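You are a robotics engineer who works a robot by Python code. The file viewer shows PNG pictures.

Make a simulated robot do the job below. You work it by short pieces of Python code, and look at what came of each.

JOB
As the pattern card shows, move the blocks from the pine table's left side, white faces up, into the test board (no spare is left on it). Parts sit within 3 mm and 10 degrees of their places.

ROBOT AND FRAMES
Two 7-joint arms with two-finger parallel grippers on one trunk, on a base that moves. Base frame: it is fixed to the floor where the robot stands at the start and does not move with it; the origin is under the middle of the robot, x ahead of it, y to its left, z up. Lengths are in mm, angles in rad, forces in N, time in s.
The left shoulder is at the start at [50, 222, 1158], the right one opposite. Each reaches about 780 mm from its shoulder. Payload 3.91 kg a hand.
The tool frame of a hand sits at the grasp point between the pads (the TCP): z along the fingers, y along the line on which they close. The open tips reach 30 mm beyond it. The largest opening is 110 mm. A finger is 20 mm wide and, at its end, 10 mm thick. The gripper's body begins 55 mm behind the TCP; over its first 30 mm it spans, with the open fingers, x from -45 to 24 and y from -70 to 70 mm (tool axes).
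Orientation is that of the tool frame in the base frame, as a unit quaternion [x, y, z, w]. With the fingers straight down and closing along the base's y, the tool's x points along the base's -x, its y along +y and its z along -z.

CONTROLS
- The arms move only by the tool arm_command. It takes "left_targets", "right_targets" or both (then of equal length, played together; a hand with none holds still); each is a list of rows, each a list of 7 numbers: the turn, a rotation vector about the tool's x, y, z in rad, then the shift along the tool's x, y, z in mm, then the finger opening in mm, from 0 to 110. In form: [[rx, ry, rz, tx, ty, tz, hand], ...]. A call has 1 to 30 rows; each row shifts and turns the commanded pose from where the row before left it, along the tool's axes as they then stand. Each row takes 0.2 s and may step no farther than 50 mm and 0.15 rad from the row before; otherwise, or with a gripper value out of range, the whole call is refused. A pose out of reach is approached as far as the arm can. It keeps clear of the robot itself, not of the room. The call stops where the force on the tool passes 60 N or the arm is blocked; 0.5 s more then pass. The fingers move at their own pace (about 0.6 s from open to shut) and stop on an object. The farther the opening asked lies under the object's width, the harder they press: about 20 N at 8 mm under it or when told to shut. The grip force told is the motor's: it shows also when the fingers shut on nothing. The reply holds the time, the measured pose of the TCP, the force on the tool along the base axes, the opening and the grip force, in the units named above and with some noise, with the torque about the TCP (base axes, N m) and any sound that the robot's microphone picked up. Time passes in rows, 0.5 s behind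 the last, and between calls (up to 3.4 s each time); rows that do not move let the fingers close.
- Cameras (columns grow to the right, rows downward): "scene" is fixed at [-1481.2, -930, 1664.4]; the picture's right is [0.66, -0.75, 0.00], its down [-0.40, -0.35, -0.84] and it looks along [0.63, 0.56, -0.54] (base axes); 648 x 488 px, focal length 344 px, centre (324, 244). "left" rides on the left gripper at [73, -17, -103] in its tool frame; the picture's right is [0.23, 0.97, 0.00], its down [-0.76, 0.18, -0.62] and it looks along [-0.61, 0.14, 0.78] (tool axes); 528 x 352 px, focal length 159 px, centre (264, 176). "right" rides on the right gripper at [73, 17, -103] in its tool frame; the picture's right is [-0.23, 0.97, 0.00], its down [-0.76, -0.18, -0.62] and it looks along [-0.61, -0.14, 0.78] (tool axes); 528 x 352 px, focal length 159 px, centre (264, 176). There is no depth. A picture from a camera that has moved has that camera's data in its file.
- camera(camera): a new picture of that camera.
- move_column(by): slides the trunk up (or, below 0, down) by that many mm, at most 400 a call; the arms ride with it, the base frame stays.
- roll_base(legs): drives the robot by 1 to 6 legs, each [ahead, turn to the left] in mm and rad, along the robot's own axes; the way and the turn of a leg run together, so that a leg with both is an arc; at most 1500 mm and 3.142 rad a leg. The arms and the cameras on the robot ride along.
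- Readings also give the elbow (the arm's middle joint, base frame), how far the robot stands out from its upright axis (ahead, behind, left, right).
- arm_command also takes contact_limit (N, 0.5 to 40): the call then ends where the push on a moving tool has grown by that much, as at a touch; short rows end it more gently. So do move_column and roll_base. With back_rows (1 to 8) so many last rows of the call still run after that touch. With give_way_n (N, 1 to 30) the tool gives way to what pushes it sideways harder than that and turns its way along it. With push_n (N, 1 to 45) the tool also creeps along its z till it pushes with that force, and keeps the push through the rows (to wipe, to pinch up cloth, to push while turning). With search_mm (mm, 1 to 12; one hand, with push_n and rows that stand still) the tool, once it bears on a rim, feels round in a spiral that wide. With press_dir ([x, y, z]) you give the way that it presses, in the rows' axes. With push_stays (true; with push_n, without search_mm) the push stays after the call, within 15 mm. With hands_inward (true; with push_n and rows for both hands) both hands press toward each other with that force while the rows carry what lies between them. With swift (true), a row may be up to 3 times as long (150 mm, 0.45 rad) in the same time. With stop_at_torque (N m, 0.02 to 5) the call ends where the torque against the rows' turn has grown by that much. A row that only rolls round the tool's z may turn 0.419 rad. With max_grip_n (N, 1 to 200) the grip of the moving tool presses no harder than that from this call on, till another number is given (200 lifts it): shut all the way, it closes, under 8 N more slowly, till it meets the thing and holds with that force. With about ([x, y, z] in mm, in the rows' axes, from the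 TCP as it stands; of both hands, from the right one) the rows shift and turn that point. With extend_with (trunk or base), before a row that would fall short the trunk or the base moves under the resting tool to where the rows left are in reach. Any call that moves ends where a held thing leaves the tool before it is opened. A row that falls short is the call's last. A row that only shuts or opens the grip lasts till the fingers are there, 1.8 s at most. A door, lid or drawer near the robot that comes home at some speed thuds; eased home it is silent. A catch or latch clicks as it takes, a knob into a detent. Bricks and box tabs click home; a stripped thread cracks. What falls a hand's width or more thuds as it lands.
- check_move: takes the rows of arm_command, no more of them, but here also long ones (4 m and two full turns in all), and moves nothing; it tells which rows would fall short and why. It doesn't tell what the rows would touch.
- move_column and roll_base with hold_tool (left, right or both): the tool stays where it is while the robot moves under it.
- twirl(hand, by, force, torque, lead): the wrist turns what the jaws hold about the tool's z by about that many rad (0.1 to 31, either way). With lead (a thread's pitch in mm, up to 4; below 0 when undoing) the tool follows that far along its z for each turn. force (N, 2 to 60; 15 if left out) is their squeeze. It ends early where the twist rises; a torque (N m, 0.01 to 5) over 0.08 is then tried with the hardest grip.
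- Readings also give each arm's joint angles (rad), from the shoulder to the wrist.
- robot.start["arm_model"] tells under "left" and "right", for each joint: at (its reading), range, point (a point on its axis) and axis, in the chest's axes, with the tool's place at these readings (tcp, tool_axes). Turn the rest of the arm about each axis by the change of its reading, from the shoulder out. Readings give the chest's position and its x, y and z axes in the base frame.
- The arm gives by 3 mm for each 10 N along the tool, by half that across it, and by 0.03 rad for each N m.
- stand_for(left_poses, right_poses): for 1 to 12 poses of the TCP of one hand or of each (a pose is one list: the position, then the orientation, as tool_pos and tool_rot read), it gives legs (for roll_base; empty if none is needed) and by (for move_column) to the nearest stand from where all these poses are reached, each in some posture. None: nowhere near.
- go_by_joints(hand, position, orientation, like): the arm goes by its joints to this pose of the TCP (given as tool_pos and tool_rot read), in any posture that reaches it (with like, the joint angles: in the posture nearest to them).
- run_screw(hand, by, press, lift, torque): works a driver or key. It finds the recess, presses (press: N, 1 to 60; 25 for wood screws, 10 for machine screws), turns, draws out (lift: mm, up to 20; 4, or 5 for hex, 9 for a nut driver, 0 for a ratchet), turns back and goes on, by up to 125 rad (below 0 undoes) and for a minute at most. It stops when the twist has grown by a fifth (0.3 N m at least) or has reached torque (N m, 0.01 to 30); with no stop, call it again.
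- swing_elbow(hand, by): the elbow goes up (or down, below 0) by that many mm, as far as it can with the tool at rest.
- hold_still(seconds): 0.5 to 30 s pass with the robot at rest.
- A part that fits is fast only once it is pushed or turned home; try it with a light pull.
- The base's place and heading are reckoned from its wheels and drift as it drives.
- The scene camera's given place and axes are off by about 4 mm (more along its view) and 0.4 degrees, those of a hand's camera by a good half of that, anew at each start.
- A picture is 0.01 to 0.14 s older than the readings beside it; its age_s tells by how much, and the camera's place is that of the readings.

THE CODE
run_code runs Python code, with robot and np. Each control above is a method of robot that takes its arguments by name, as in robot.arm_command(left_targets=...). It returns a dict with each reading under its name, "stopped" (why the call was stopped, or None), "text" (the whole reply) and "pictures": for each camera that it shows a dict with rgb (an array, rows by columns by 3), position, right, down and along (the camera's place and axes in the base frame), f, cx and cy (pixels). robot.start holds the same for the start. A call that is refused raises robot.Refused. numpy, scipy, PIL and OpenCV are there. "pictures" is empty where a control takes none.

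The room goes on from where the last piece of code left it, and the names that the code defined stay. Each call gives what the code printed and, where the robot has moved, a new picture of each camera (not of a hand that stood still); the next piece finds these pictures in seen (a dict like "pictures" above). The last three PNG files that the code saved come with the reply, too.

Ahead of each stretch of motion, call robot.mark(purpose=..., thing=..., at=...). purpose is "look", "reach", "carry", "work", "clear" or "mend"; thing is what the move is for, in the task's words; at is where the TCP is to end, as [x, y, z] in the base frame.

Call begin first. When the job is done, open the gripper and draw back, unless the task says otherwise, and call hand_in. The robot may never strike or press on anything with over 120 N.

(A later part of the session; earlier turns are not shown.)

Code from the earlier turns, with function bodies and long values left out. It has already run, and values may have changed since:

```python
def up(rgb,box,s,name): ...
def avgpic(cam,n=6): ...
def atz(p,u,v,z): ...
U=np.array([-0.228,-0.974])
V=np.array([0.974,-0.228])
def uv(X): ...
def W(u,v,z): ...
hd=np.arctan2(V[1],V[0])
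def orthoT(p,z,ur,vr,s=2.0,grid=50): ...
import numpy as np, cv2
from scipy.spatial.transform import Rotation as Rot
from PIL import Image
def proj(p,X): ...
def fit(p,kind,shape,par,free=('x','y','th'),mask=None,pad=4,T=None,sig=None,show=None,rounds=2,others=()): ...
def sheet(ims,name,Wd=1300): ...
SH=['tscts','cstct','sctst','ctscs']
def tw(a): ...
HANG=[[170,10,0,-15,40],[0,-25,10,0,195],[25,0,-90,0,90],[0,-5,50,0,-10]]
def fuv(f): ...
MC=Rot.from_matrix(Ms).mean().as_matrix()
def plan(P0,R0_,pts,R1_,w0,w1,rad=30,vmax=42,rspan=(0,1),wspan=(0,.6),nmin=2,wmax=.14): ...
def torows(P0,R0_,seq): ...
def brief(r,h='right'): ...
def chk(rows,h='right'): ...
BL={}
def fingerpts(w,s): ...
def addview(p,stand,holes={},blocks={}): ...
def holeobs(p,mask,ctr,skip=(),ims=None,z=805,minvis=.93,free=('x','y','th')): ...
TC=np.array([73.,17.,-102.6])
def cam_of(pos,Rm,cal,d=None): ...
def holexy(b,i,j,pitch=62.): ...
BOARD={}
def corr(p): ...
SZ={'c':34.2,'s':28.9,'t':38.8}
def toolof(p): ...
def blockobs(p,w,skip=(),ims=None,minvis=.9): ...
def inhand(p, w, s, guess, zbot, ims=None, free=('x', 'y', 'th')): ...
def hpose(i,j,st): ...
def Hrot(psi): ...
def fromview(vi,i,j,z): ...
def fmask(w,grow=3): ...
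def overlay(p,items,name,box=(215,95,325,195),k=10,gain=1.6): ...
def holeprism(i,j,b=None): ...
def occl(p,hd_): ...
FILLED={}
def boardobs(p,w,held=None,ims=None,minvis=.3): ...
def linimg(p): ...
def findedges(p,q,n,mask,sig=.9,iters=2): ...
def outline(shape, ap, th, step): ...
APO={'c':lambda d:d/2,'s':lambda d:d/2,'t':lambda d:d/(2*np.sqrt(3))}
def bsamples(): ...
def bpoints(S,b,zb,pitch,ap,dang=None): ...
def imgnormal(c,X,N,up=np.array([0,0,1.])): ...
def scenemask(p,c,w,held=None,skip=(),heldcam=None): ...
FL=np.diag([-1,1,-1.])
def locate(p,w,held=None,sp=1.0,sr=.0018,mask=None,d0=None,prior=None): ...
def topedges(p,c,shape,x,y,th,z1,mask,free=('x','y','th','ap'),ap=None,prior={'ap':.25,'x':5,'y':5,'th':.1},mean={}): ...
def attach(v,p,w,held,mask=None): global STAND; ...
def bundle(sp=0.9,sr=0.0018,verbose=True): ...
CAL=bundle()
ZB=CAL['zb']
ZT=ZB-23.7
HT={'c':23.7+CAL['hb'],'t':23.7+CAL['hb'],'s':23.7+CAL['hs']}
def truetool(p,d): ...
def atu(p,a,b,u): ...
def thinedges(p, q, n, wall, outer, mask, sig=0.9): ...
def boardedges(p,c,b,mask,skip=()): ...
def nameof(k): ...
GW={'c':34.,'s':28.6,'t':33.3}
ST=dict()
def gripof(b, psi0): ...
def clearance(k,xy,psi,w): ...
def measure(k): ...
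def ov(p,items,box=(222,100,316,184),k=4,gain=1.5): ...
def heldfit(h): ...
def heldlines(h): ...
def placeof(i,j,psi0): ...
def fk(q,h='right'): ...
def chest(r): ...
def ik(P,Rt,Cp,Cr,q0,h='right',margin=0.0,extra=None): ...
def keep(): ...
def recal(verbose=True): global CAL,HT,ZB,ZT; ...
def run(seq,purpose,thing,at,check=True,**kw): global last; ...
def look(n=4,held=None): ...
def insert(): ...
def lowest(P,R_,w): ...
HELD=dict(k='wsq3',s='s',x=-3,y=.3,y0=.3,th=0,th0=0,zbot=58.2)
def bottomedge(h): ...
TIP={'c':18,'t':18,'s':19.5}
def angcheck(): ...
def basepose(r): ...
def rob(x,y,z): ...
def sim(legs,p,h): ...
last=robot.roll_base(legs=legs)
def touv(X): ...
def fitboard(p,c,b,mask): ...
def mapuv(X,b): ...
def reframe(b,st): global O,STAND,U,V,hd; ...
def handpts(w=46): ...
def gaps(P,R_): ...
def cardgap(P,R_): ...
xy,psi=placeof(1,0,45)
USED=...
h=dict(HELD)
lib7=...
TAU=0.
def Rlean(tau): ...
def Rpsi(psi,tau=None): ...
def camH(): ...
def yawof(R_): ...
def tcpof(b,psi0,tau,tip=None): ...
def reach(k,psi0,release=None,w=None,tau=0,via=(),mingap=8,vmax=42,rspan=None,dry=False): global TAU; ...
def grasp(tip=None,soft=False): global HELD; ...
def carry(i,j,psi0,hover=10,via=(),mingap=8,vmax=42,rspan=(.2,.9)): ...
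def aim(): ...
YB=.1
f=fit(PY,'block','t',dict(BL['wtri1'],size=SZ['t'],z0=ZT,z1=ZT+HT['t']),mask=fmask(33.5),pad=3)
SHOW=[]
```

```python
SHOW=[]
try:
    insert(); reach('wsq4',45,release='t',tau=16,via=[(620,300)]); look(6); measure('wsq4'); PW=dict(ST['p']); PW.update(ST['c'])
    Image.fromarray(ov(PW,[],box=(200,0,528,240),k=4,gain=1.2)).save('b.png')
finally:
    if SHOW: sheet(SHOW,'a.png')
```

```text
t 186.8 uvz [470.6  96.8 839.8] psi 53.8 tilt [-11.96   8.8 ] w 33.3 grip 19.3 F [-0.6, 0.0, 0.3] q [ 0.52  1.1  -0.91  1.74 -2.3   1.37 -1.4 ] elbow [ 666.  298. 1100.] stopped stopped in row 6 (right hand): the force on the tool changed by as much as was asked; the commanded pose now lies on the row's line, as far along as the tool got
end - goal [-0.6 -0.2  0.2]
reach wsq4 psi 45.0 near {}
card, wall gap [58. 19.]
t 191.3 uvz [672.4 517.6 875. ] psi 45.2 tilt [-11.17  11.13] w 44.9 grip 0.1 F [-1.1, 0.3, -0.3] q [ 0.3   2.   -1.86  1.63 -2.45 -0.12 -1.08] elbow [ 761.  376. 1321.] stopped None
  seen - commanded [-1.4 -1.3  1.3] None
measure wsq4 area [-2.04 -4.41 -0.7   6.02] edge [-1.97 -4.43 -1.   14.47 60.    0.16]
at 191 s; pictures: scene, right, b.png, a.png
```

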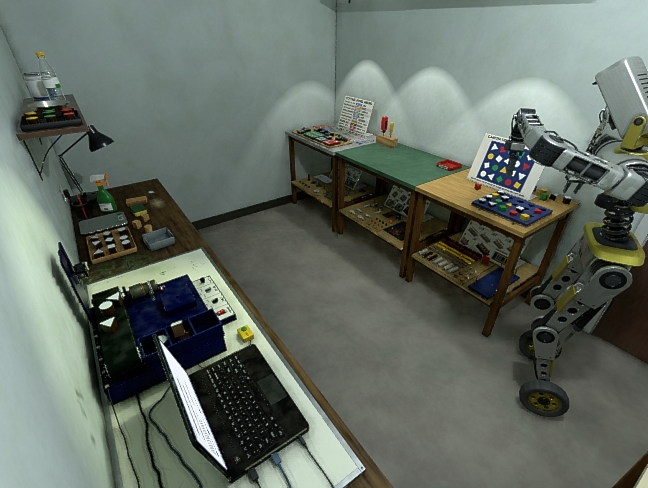

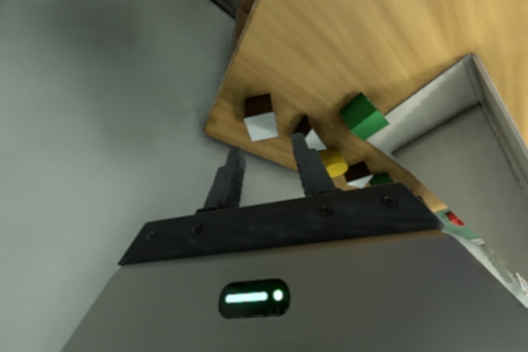

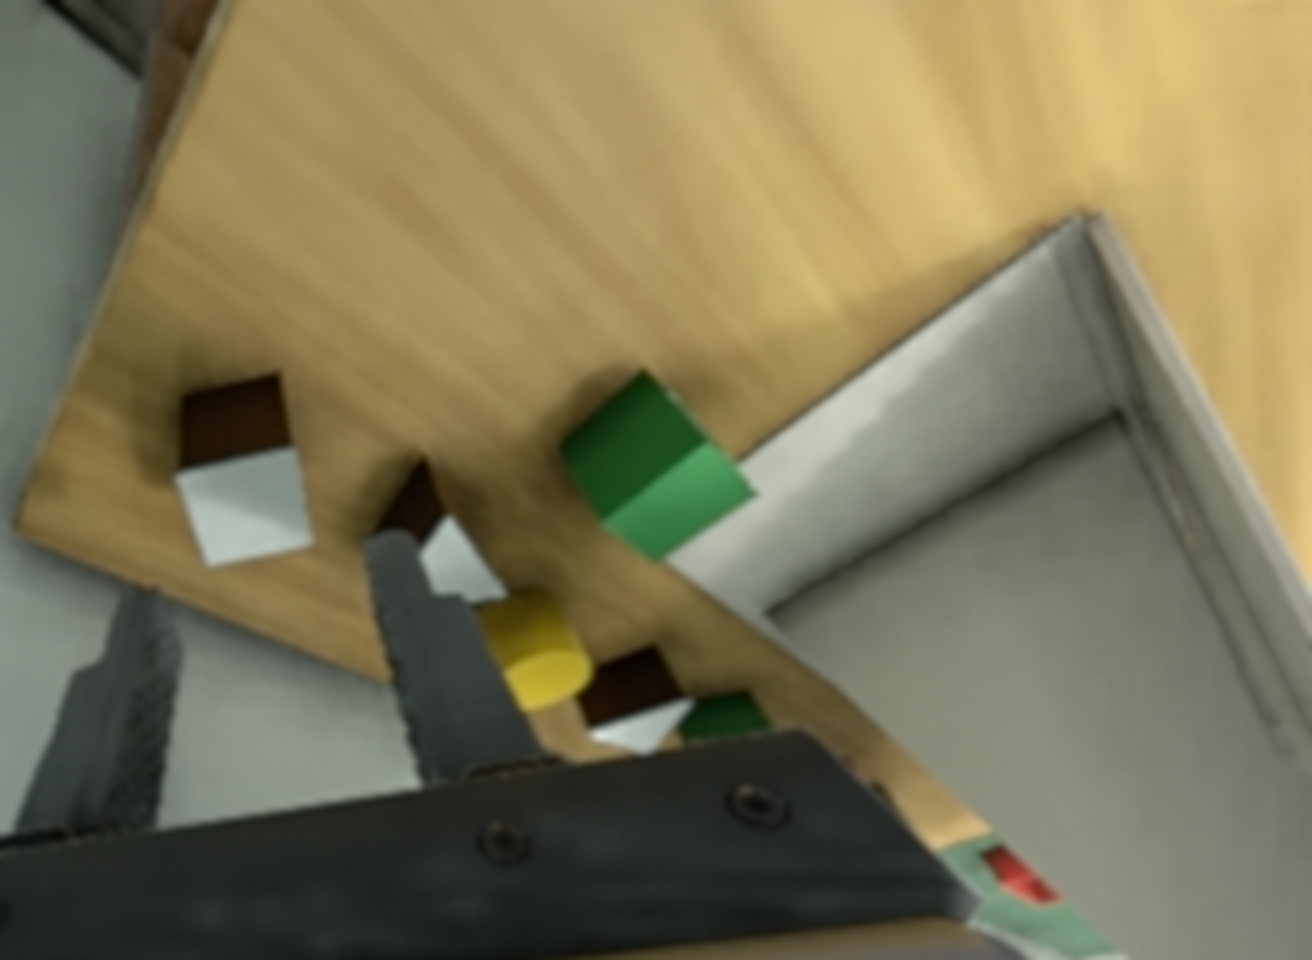

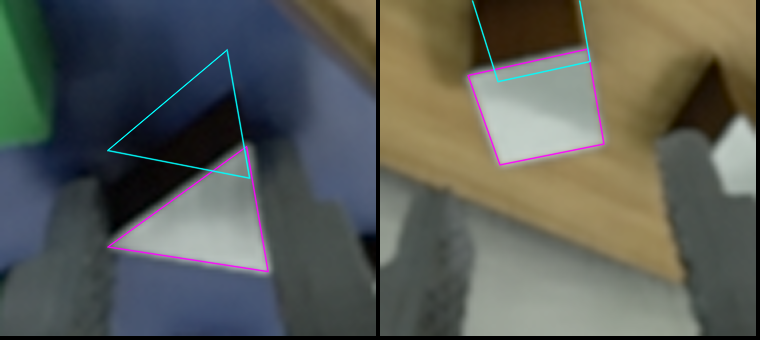

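```python
def q4(a,b): return (200+a/4,b/4)
print('cam',uv(PW['position']))
for nm,px in {'foot FR':(1095,215),'rib front':(1120,412),'rib rear':(765,612),'foot rear a':(670,567),'foot rear b':(830,685),'table BR':(15,530),'table back':(385,685),'green edge':(950,845),'tray a':(985,852),'tray b':(1060,900)}.items(): print(nm,uv(atz(PW,*q4(*px),ZT+(2 if 'rib' in nm else 0))))
ur=touv(atz(PW,*q4(765,612),ZT+2))[0]
for px in ((850,700),(920,770),(1000,833),(1130,960)): X=atu(PW,*q4(*px),ur); print('rib edge',uv(X),round(X[2]-ZT))
for px in ((1200,400),(1310,585)): X=atu(PW,*q4(*px),touv(atz(PW,*q4(1095,215),ZT))[0]); print('card edge',uv(X),round(X[2]-ZT))
SHOW=[]
try:
    grasp(); carry(0,4,40); aim(); keep()
finally:
    if SHOW: sheet(SHOW,'a.png')
```

```text
cam [731. 438. 951.]
foot FR [523. 372. 780.]
rib front [444. 381. 782.]
rib rear [446. 481. 782.]
foot rear a [504. 488. 780.]
foot rear b [355. 491. 780.]
table BR [717. 589. 780.]
table back [551. 595. 780.]
green edge [  1. 539. 780.]
tray a [-52. 531. 780.]
tray b [-339.  539.  780.]
rib edge [446. 476. 829.] 50
rib edge [446. 472. 860.] 81
rib edge [446. 466. 885.] 105
rib edge [446. 462. 922.] 143
card edge [523. 389. 835.] 56
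card edge [523. 402. 878.] 98
  seen - commanded [-1.4 -1.3  1.3] None
measure wsq4 area [-0.08  0.03  0.32  5.66] edge [ 0.01 -0.   -0.   14.47 60.    0.16]
shift [-0.7 -3.1] psi 44.0 gaps [91. 21.]
t 192.9 uvz [676.9 519.1 832.5] psi 43.9 tilt [-11.    11.41] w 28.4 grip 20.2 F [-0.7, 0.2, 0.7] q [ 0.54  1.89 -2.06  1.54 -2.4  -0.07 -1.15] elbow [ 766.  386. 1284.] stopped None
  seen - commanded [-0.3 -1.7  1.7] None
zbot 51.2 planned x 6.0
held [ 6.4   0.1   0.49 14.94 29.    0.06] 0.076 0.35
carry to (0, 4) psi 38.6
card, wall gap [77. 19.]
t 195.8 uvz [655.8 272.1 864.7] psi 38.8 tilt [-10.17  12.55] w 28.4 grip 19.7 F [0.1, 0.5, -0.3] q [ 0.47  1.87 -1.55  2.31 -2.55  0.84 -0.72] elbow [ 750.  382. 1285.] stopped None
  seen - commanded [-1.5 -1.5  0.8] 179
held [ 6.39  0.1   0.8  14.74 29.    0.11] 0.08 0.35
aim: need [ 1.02 -0.66] dpsi -0.48 height 9.1 edges (179, 0.14, array([0.23, 0.22, 0.33])) d [0.7 0.8 0.6] bottom (-0.51, 6)
at 196 s; pictures: scene, right, a.png
```

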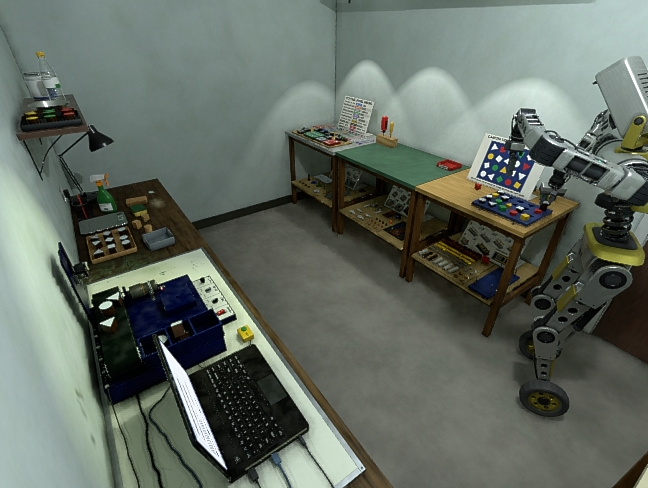

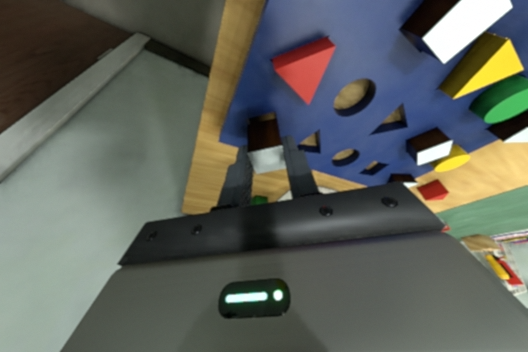

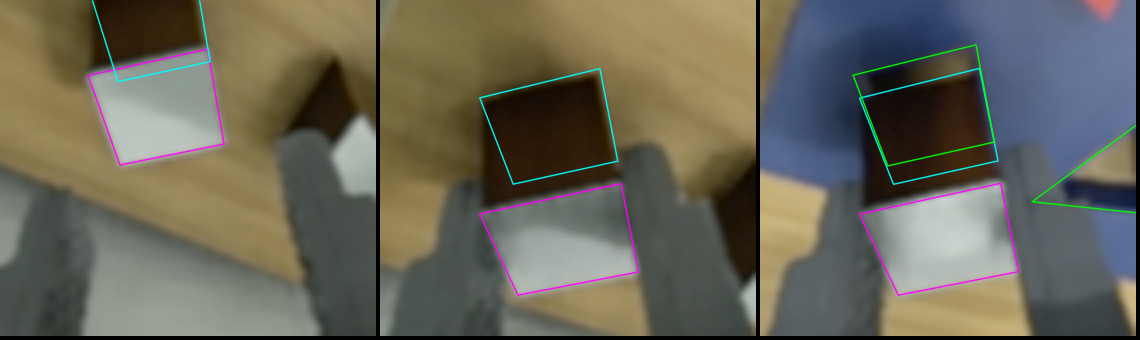

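```python
CARD=[100,523,372]; WALL=595
SHOW=[]
try:
    insert()
    d_=-0.5*U-4*V
    for k in ('wtri2','wtri3','gtri','wcylB','rsq','wcylA','ycyl2'): BL[k]['x']+=d_[0]*.6; BL[k]['y']+=d_[1]*.6
    reach('wtri2',12,release='s',tau=0,w=48,via=[(625,400)]); grasp(); PT=dict(ST['p']); PT.update(ST['c']); carry(2,4,-30,via=[(620,400)],rspan=(.35,.9)); aim(); keep()
finally:
    if SHOW: sheet(SHOW,'a.png')
    if 'PT' in globals(): Image.fromarray(ov(PT,[],box=(200,0,528,300),k=4,gain=1.2)).save('b.png')
```

```text
t 197.7 uvz [655.8 273.3 839.8] psi 38.2 tilt [-9.66 12.46] w 28.4 grip 19.9 F [-0.3, -0.4, 1.0] q [ 0.46  1.8  -1.57  2.24 -2.59  0.82 -0.68] elbow [ 740.  382. 1262.] stopped stopped in row 6 (right hand): the force on the tool changed by as much as was asked; the commanded pose now lies on the row's line, as far along as the tool got
end - goal [-0.1  0.6 -0.1]
reach wtri2 psi 12.1 near {'gsq2': 14.4}
card, wall gap [19. 25.]
t 200.7 uvz [595.  515.1 866.5] psi 11.8 tilt [ 0.16 -0.2 ] w 48.2 grip 0.1 F [0.1, -0.8, 0.0] q [ 0.77  1.82 -1.9   1.16 -0.7   0.74 -2.37] elbow [ 759.  390. 1256.] stopped None
  seen - commanded [ 1.3 -0.1 -0.4] None
measure wtri2 area [ 1.98 -3.98  0.07  4.75] edge [ 2.17 -3.89  0.05 11.6  60.    0.08]
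shift [ 0.9 -3.8] psi 12.2 gaps [25. 21.]
t 202.3 uvz [598.6 516.2 826.9] psi 12.4 tilt [ 0.25 -0.06] w 32.9 grip 19.4 F [-1.1, 0.6, 0.1] q [ 0.8   1.7  -2.06  1.07 -0.52  0.68 -2.49] elbow [ 736.  384. 1230.] stopped None
  seen - commanded [ 0.  -0.7 -2.5] None
zbot 46.7 planned x 0.0
held [ 1.64 -5.38 -0.24 11.55 40.    0.21] 0.064 0.393
carry to (2, 4) psi -30.6
card, wall gap [26. 22.]
t 206.0 uvz [644.3 154.4 862.6] psi -30.8 tilt [-0.15 -0.21] w 32.9 grip 20.1 F [-0.2, -0.9, 0.4] q [ 0.17  1.66 -0.98  2.28 -2.1   0.92  0.31] elbow [ 709.  370. 1235.] stopped None
  seen - commanded [-0.3 -0.1 -0.8] 247
held [ 1.76 -5.4  -0.08 11.53 40.    0.11] 0.059 0.389
aim: need [ 0.6  -0.16] dpsi 0.09 height 11.7 edges (247, 0.12, array([0.17, 0.2 , 0.12])) d [-0.5 -0.9  0.3] bottom (-0.08, 8)
at 206 s; pictures: scene, right, a.png, b.png
```

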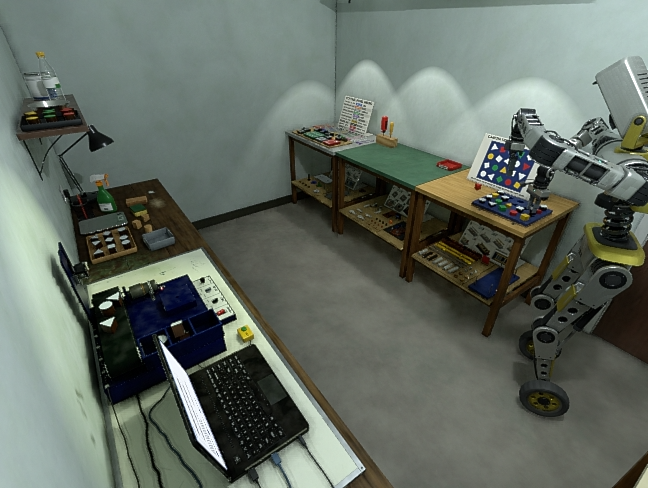

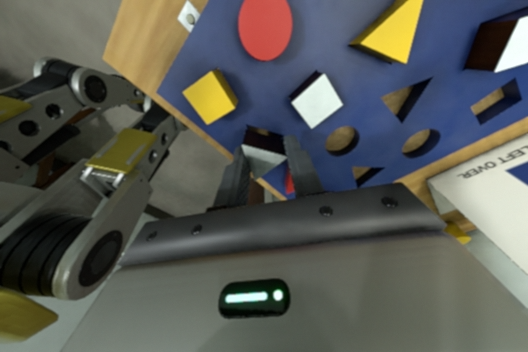

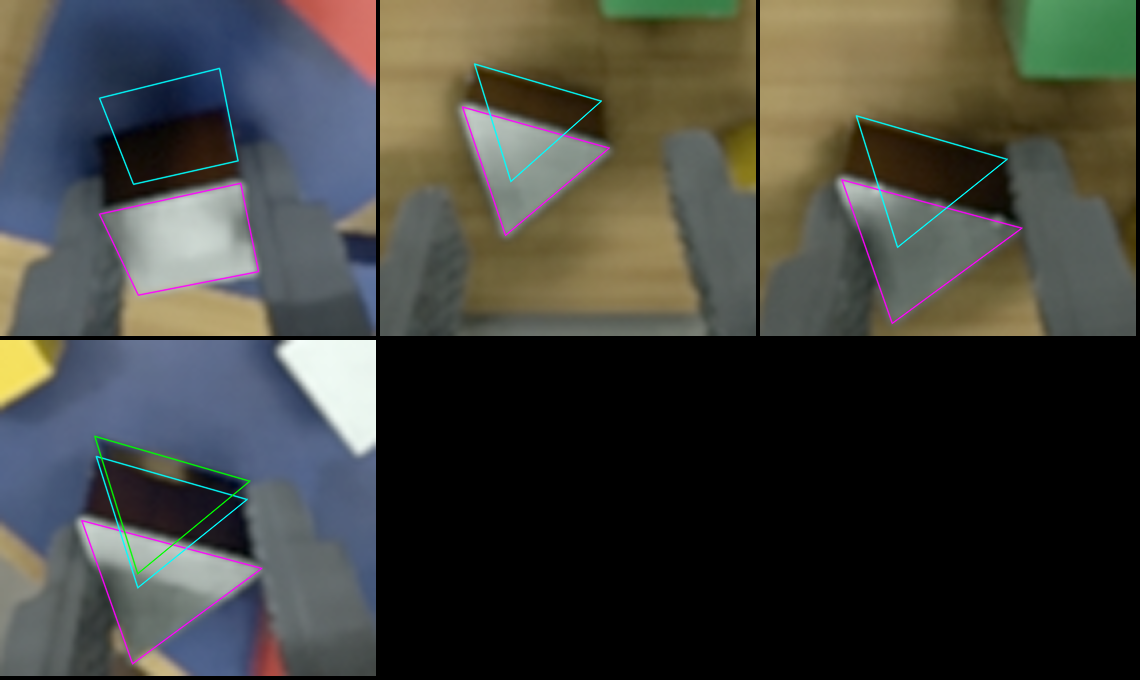

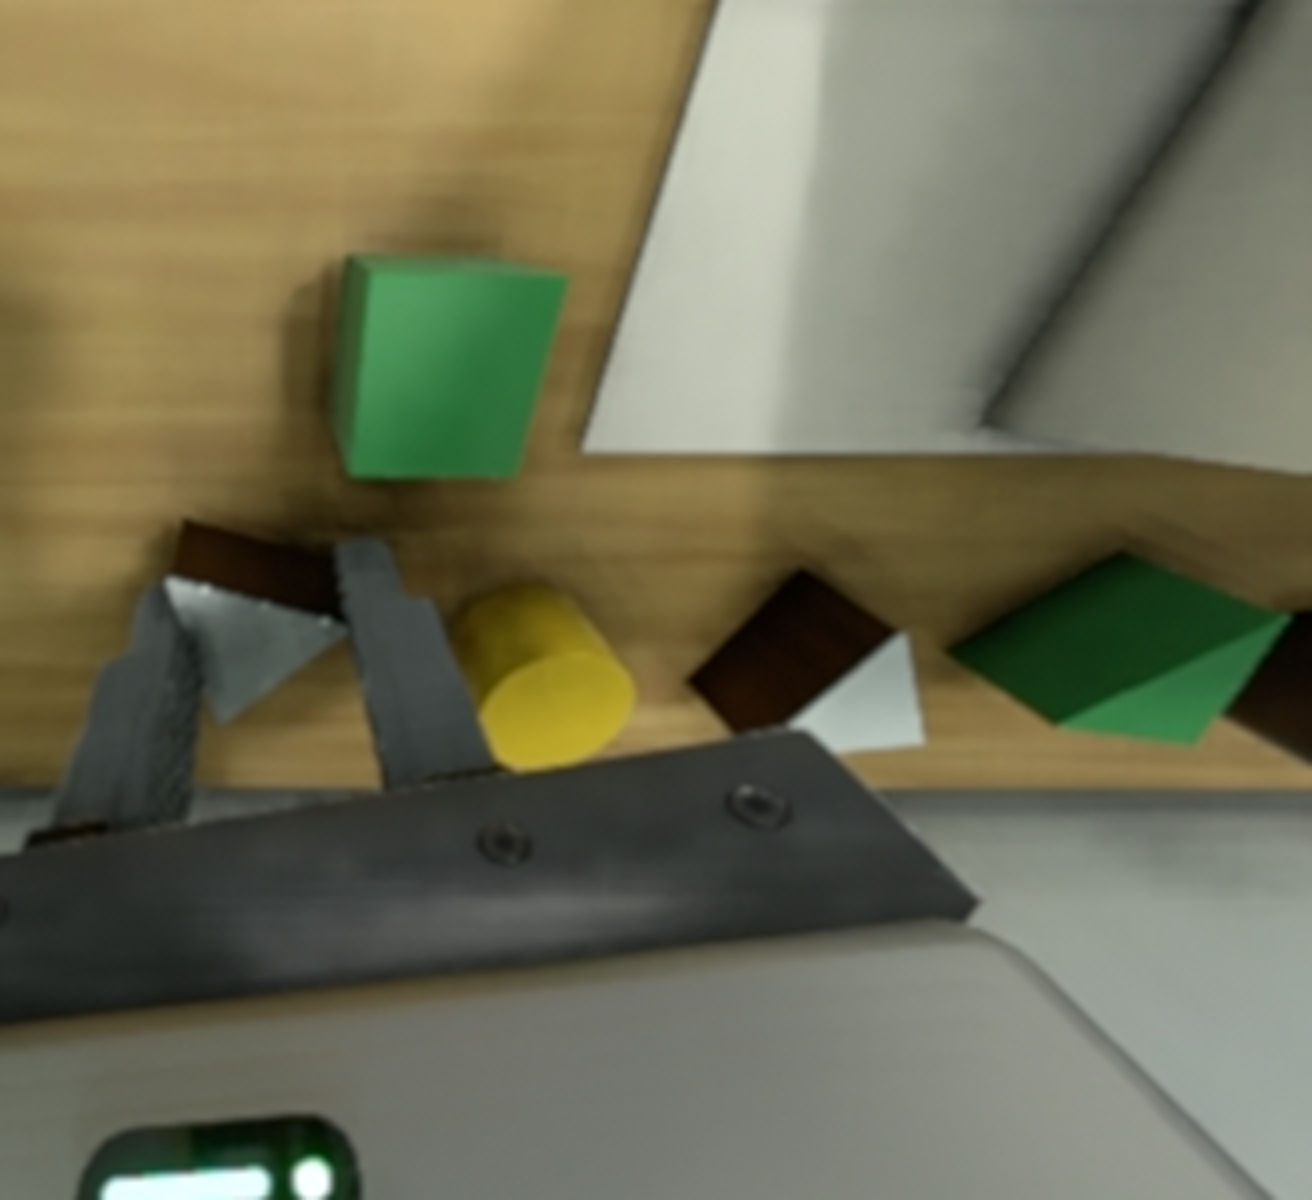

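```python
SHOW=[]
try:
    insert()
finally:
    ims=[]
    for k in ('wtri3','gtri','ycyl2','gsq2'):
        b=BL[k]; s=b['shape']; best=None
        for da in ([0] if s!='t' else [-20,0,20]):
            f=fit(PT,'block',s,dict(x=b['x'],y=b['y'],th=b['th']+np.radians(da),size=SZ[s],z0=ZT,z1=ZT+HT[s]),mask=fmask(33),pad=2,rounds=3)
            if f and (best is None or f['rms']<best['rms']): best=f
        fit(PT,'block',s,best,mask=fmask(33),pad=2,rounds=1,show=ims)
        print(k,np.round(fuv(best),1),round(np.degrees(best['th']-tw(0)),1),round(best['rms'],1)); b.update(x=best['x'],y=best['y'],th=best['th'])
    for nm,px in {'foot BR':(583,452),'foot rear':(1130,453),'rib rear':(985,428),'back1':(200,788),'back2':(1300,792)}.items(): print(nm,np.round(touv(atz(PT,*q4(*px),ZT+(2 if nm[0]!='b' else 0))),1))
    sheet(SHOW+ims,'a.png')
```

```text
t 208.0 uvz [643.  155.3 835.4] psi -30.8 tilt [0.16 0.32] w 32.9 grip 20.4 F [0.1, 0.7, 0.7] q [ 0.15  1.58 -1.    2.21 -2.16  0.92  0.31] elbow [ 708.  369. 1208.] stopped stopped in row 6 (right hand): the force on the tool changed by as much as was asked; the commanded pose now lies on the row's line, as far along as the tool got
end - goal [ 0.6  0.7 -1.2]
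wtri3 [462.7 537.1] -23.0 2.6
gtri [393.1 533.9] -39.1 3.2
ycyl2 [532.2 536.1] -0.7 5.1
gsq2 [564.9 465.4] -3.4 6.8
foot BR [529.1 486.3]
foot rear [408.6 488.3]
rib rear [444.2 482.5]
back1 [621.5 593.5]
back2 [259.1 599.7]
at 208 s; pictures: scene, right, a.png
```

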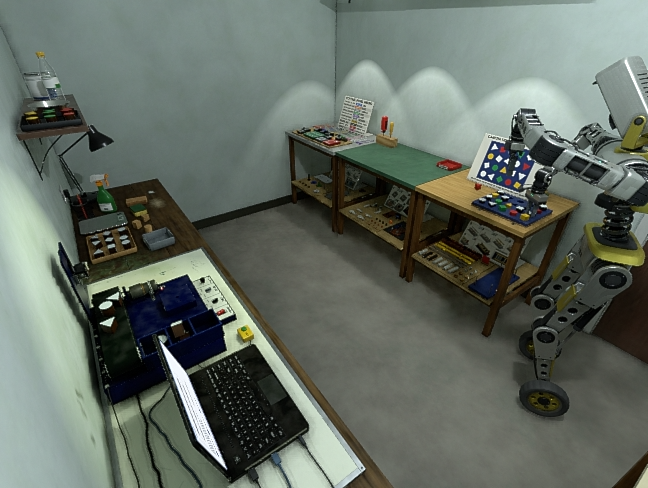

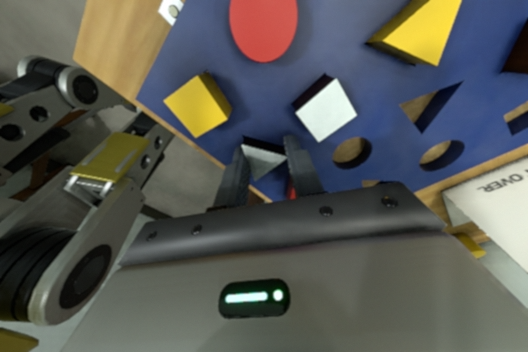

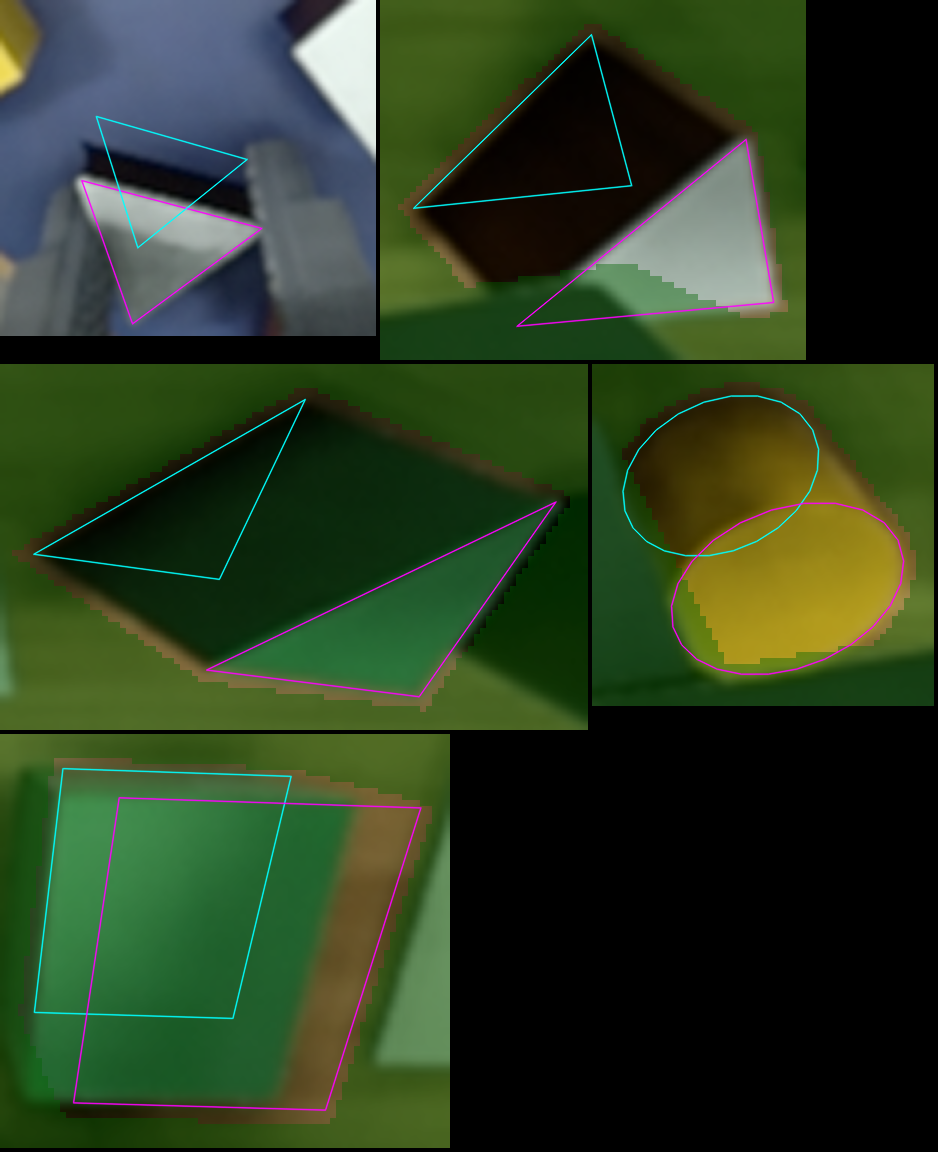

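```python
X=W(571,465,0); BL['gsq2'].update(x=X[0],y=X[1],th=tw(-1))
CARD=[100,529,373]
TAU=20.; Rt=Rpsi(0); tip=W(485,356,ZT+32); tgt=tip-Rt.apply([0,0,30]); P,R_=ST['P'],ST['R']
zc=ZB-14+HT['s']+30+30
seq=[(P,R_,GW['t']+12)]+plan(P,R_,[np.r_[P[:2],zc],np.r_[(tgt[:2]-12*V),zc],tgt],Rt,GW['t']+12,6,rad=26,rspan=(.2,.85),wspan=(.3,.8))
print(np.round(np.min([gaps(a,b) for a,b,_ in seq],0)))
run(seq,'reach','pattern card',tgt); look(6); PC0=dict(ST['p']); PC0.update(ST['c'])
for px in (): pass
Image.fromarray(orthoT(PC0,ZT,(380,620),(290,460),5)).save('a.png'); print(uv(ST['P']+ST['R'].apply([0,0,30])))
```

```text
[ 18. 226.]
t 211.1 uvz [486.2 346.7 840.3] psi 0.1 tilt [-0.04 19.57] w 5.9 grip 0.1 F [-0.2, 0.1, 1.0] q [ 0.16  1.5  -0.8   1.47 -1.93  1.11 -0.95] elbow [ 704.  363. 1193.] stopped None
  seen - commanded [ 0.1 -0.1 -1.7] 183
[485. 356. 810.]
at 211 s; pictures: scene, right, a.png
```

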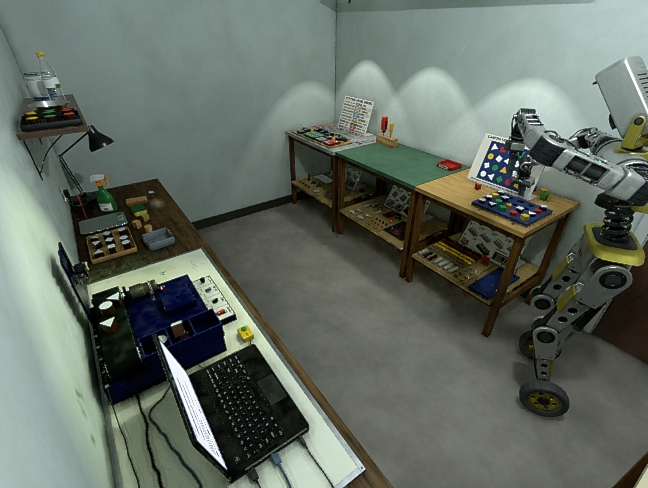

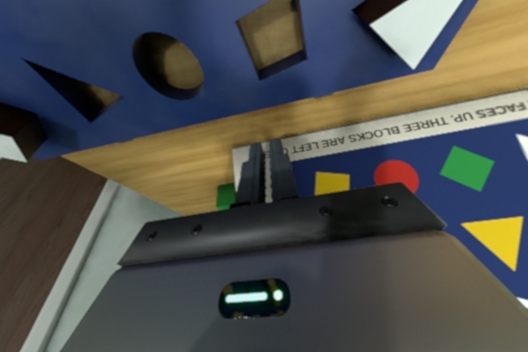

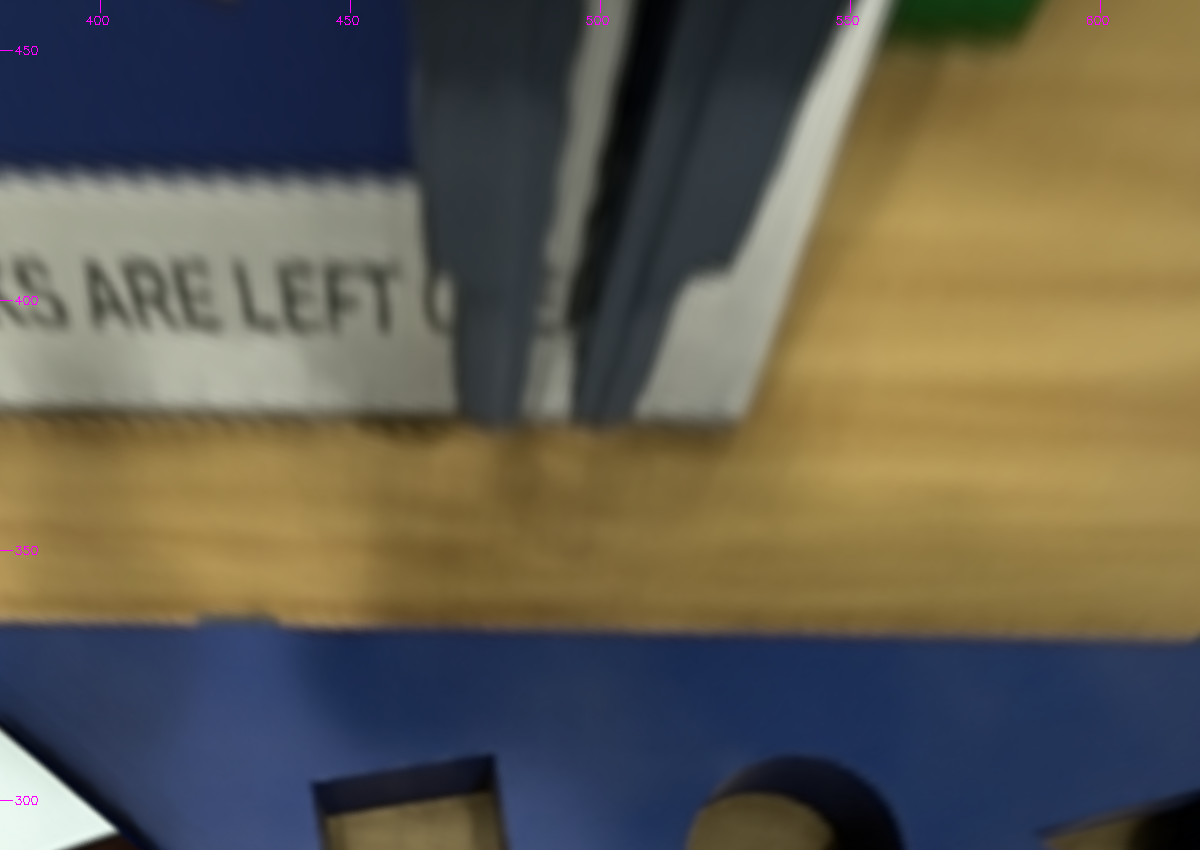

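```python
P,R_=ST['P'],ST['R']; Vv=np.r_[V,0]
seq=[(P+Vv*d,R_,6) for d in (5,10,14,17,19,21,23,25)]
run(seq,'work','pattern card',P+Vv*25,contact_limit=6); print(last['right_ft_torque'],np.round([np.array(last['right_wrist_force'][:2])@U,np.array(last['right_wrist_force'][:2])@V],1))
look(6); PC1=dict(ST['p']); PC1.update(ST['c']); print(np.round(touv(ST['P']+ST['R'].apply([0,0,30])),1))
Image.fromarray(np.concatenate([orthoT(PC0,ZT,(250,600),(330,430),3.6),orthoT(PC1,ZT,(250,600),(330,430),3.6)])).save('a.png')
```

```text
t 213.0 uvz [485.2 372.8 841.4] psi 0.1 tilt [-0.04 19.57] w 5.9 grip 0.1 F [-0.5, -0.7, 0.3] q [ 0.13  1.53 -0.81  1.41 -1.87  1.05 -1.02] elbow [ 707.  365. 1200.] stopped None
[0.03, 0.03, 0.02] [ 0.8 -0.3]
  seen - commanded [0.6 0.7 0.5] 122
[484.1 381.3]
at 213 s; pictures: scene, right, a.png
```

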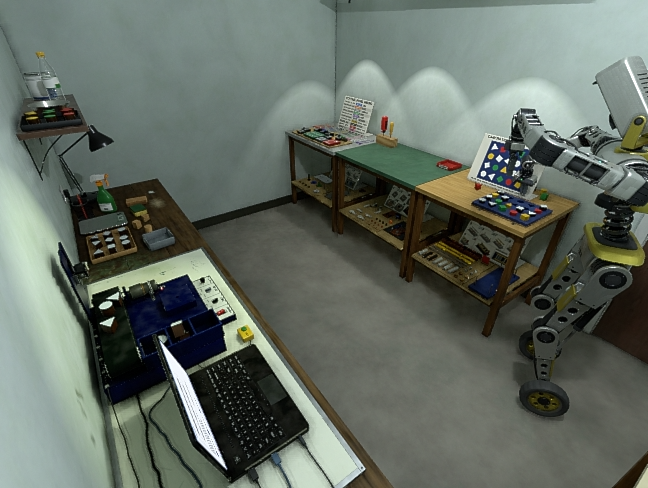

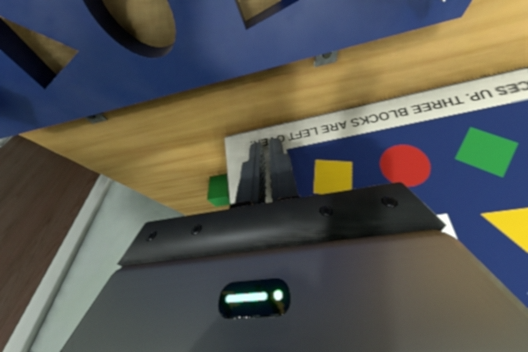

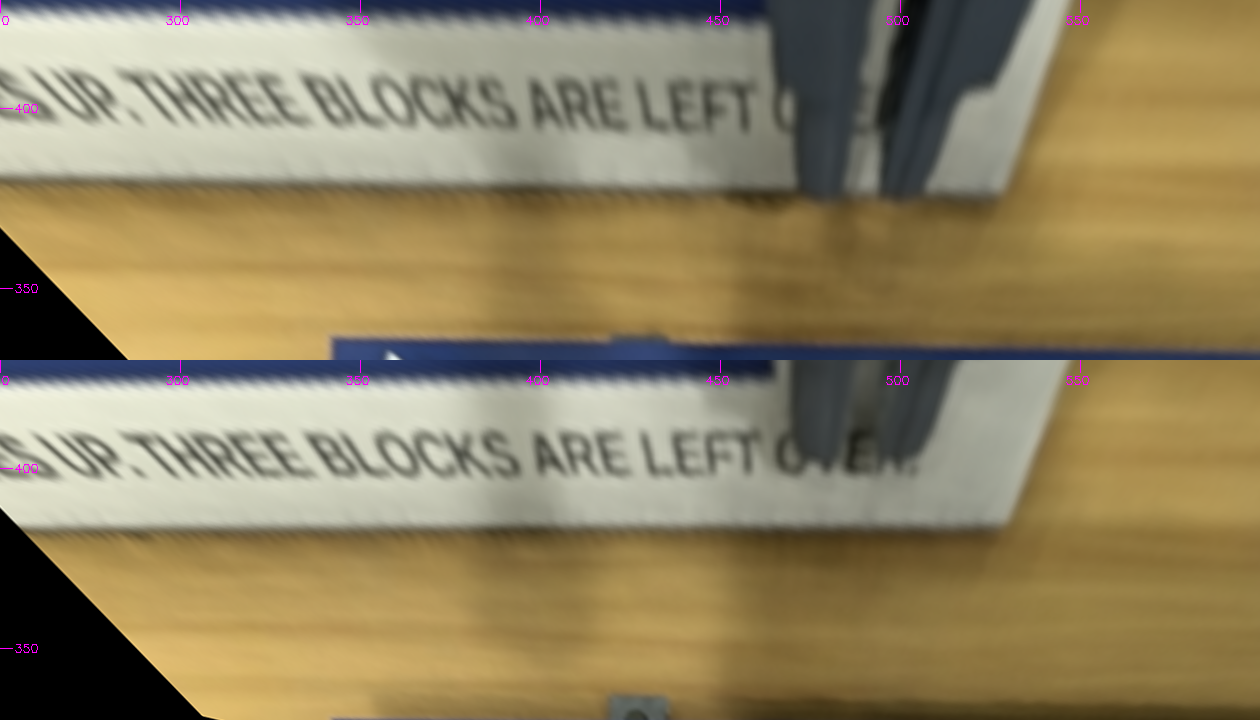

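```python
P,R_=ST['P'],ST['R']; TAU=0.; tgt=W(530,190,965)
seq=plan(P,R_,[P-Vv*45+[0,0,45],tgt],Rpsi(-115),6,40,rad=40,rspan=(.22,1),wspan=(.3,.8))
print(np.round(np.min([gaps(a,b) for a,b,_ in seq[2:]],0)),len(seq))
run(seq,'clear','pattern card',tgt); look(6); PH=dict(ST['p']); PH.update(ST['c']); keep()
bp,bh=basepose(last); print(uv(np.r_[bp,0]),np.degrees(bh-hd),last['stands out'])
legs=[[0,float(np.radians(181.5)-(bh-hd))],[-215,0],[0,float(np.radians(150-181.5))]]
o=sim(legs,bp,bh); print(np.round(o[[19,39,59]]))
robot.mark(purpose='reach',thing='pattern card',at=[float(a) for a in W(450,110,965)])
last=robot.roll_base(legs=legs); brief(last); bp,bh=basepose(last); print(uv(np.r_[bp,0]),np.degrees(bh-hd))
Rn=avgpic('right',8); Rn['sig']=.8; Rn.pop('all')
Image.fromarray(orthoT(corr(Rn),ZB,(-200,750),(-50,620),1.4)).save('a.png')
```

```text
[  1. 206.] 24
t 218.3 uvz [530.6 190.9 965. ] psi -115.1 tilt [-0.09 -0.07] w 40.2 grip 0.1 F [0.4, 0.3, 0.4] q [ 0.31  1.79 -0.71  2.01 -1.54  1.13  1.27] elbow [ 725.  372. 1275.] stopped None
  seen - commanded [ 0.   0.1 -0.8] 249
[1019.  -55.    0.] 119.16397392204573 [448.0, 293.0, 300.0, 577.0]
[[1019.  -55.  181.]
 [1013.  160.  181.]
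 [1013.  160.  150.]]
t 224.5 uvz [470.7 124.5 963.2] psi -84.3 tilt [ 0.09 -0.07] w 40.2 grip 0.1 F [-0.1, -0.5, 0.1] q [ 0.31  1.79 -0.71  2.01 -1.54  1.13  1.26] elbow [ 545.  378. 1276.] stopped None
[1015.  158.    0.] 149.81721596154478
at 224 s; pictures: scene, right, left, a.png
```

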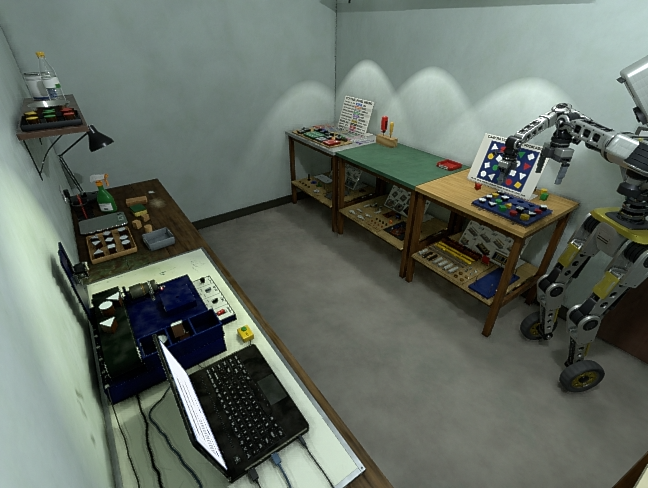

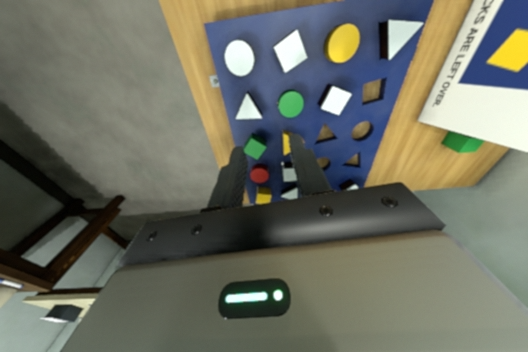

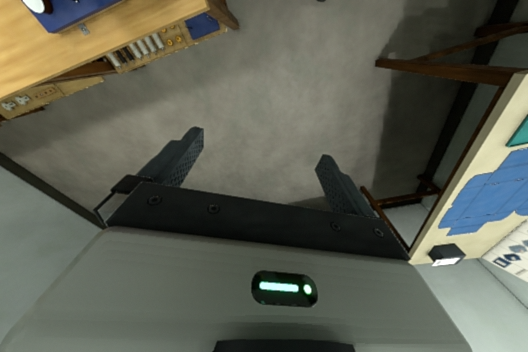

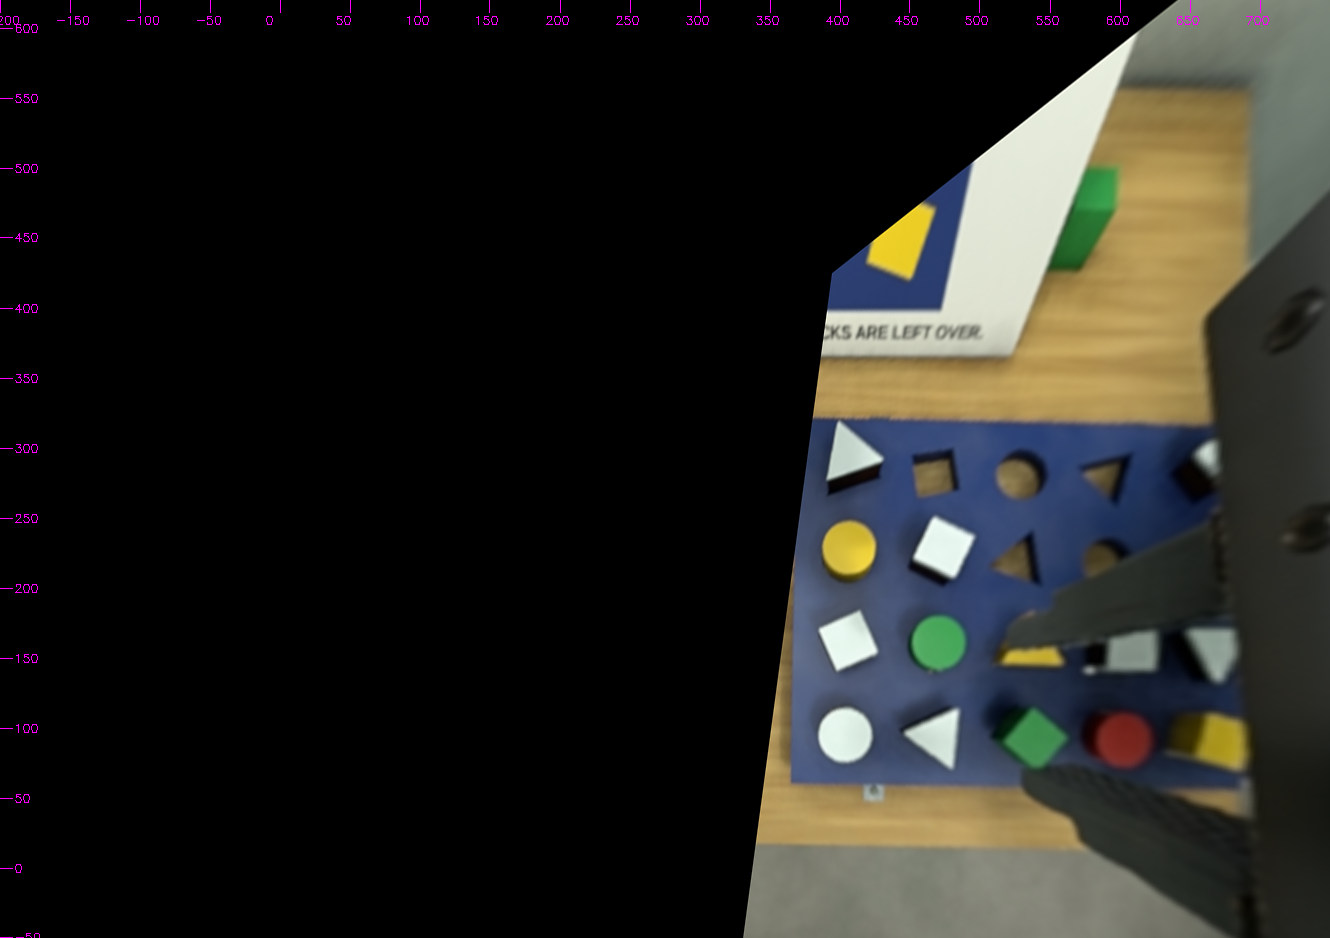

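```python
def toboard(X,b): d=np.asarray(X)[:2]-b[:2]; c,s=np.cos(b[2]),np.sin(b[2]); return np.array([c*d[0]+s*d[1],-s*d[0]+c*d[1]])
def placedobs(p,c,w,b,held=None,minn=14):
    out={}
    for (i,j) in FILLED:
        s=SH[i][j]; xy=holexy(b,i,j,CAL['pitch']); th=b[2]+np.radians(HANG[i][j]); z=ZB-14+HT[s]
        if (np.r_[xy,z]-c['position'])@c['along']<60: continue
        q=proj(c,np.r_[xy,z])
        if not(5<q[0]<523 and 5<q[1]<300): continue
        m=scenemask(p,c,w,held,skip=((i,j),))
        t=topedges(p,c,s,xy[0],xy[1],th,z,m,ap=APO[s](SZ[s])+.3,prior={'ap':.25,'x':2,'y':2,'th':.05})
        if t and t['n']>=minn and max(t['sd']['x'],t['sd']['y'])<.25 and t['rms']<.35: out[i,j]=np.r_[toboard([t['x'],t['y']],b)-toboard(xy,b),np.degrees(t['th']-th),t['ap']-APO[s](SZ[s])]
    return out
oH=placedobs(PH,PH,40,BOARD[3]); oC=placedobs(PC0,PC0,6,BOARD[3])
cardBR_old=None
cR=corr(Rn); BOARD[4]=np.r_[W(528,189,0)[:2],tw(-1.2)]; STAND=4
b4=fitboard(Rn,cR,BOARD[4],scenemask(Rn,cR,40)); reframe(b4,4)
ST['cmd']=None; look(8); keep(); print(np.round(ST['d'],3),len(ST['info']['e']),np.std(ST['info']['e']))
oN=placedobs(ST['p'],ST['c'],40,BOARD[4])
for k in sorted(FILLED): print(k,FILLED[k],[np.round(o[k],1).tolist() for o in (oH,oC,oN) if k in o])
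Cp,Cr=chest(last); print('base',uv(np.r_[basepose(last)[0],0]),'shoulder',uv(Cp+Cr@[50,-222,0]))
c=ST['c']; print('card BR',np.round(touv(atz(c,418.5,121.5,ZT)),1),np.round(touv(atz(c,474,0,ZT)),1)); ub=touv(atz(c,418.5,121.5,ZT))[0]
X=atu(c,528,152.5,ub); print('edge',uv(X),X[2]-ZT)
Sx=avgpic('scene',6); up(Sx['rgb'],(405,120,590,240),7,'a.png')
```

```text
board edges 235 0.19 [528.4 188.7] -0.95
[-0.001  0.    -0.001  0.3    0.198 -0.475] 237 0.16800123167070793
(0, 0) wtri [[0.0, 0.8, 0.4, 0.2], [-0.2, 0.6, 0.3, 0.4]]
(0, 4) wsq4 [[-1.2, -0.0, -0.4, 0.4]]
(1, 0) ycyl [[0.5, 0.2, 0.0, 0.2]]
(1, 1) wsq1 [[0.1, -0.2, -0.0, 0.2], [-0.2, -0.4, 0.1, 0.3]]
(1, 4) rtri []
(2, 0) wsq2 [[1.0, 0.2, -0.3, 0.2]]
(2, 1) gcyl [[-0.8, 0.5, 0.0, 0.1], [-1.1, 0.5, 0.0, 0.1]]
(2, 2) ytri [[-0.3, -0.4, 0.1, 0.3]]
(2, 3) wsq3 [[-0.4, -0.2, -0.7, 0.4]]
(2, 4) wtri2 []
(3, 0) wcyl [[0.2, 0.3, 0.0, 0.4], [-0.1, 0.1, 0.0, 0.3]]
(3, 1) wtri1 [[-0.4, 0.1, -0.1, 0.5], [-0.6, 0.0, -0.1, 0.4]]
(3, 2) gsq [[-0.3, 0.0, 0.4, -0.1], [-0.6, -0.1, 0.2, 0.0]]
(3, 3) rcyl [[-1.4, -0.4, 0.0, -0.1]]
(3, 4) ysq [[-1.1, 0.8, 0.2, 0.2]]
base [1011.  157.    0.] shoulder [ 793.  224. 1223.]
card BR [529.6 386.6] [380. 383.]
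edge [530. 426. 897.] 117.32849324388292
at 224 s; pictures: a.png
```

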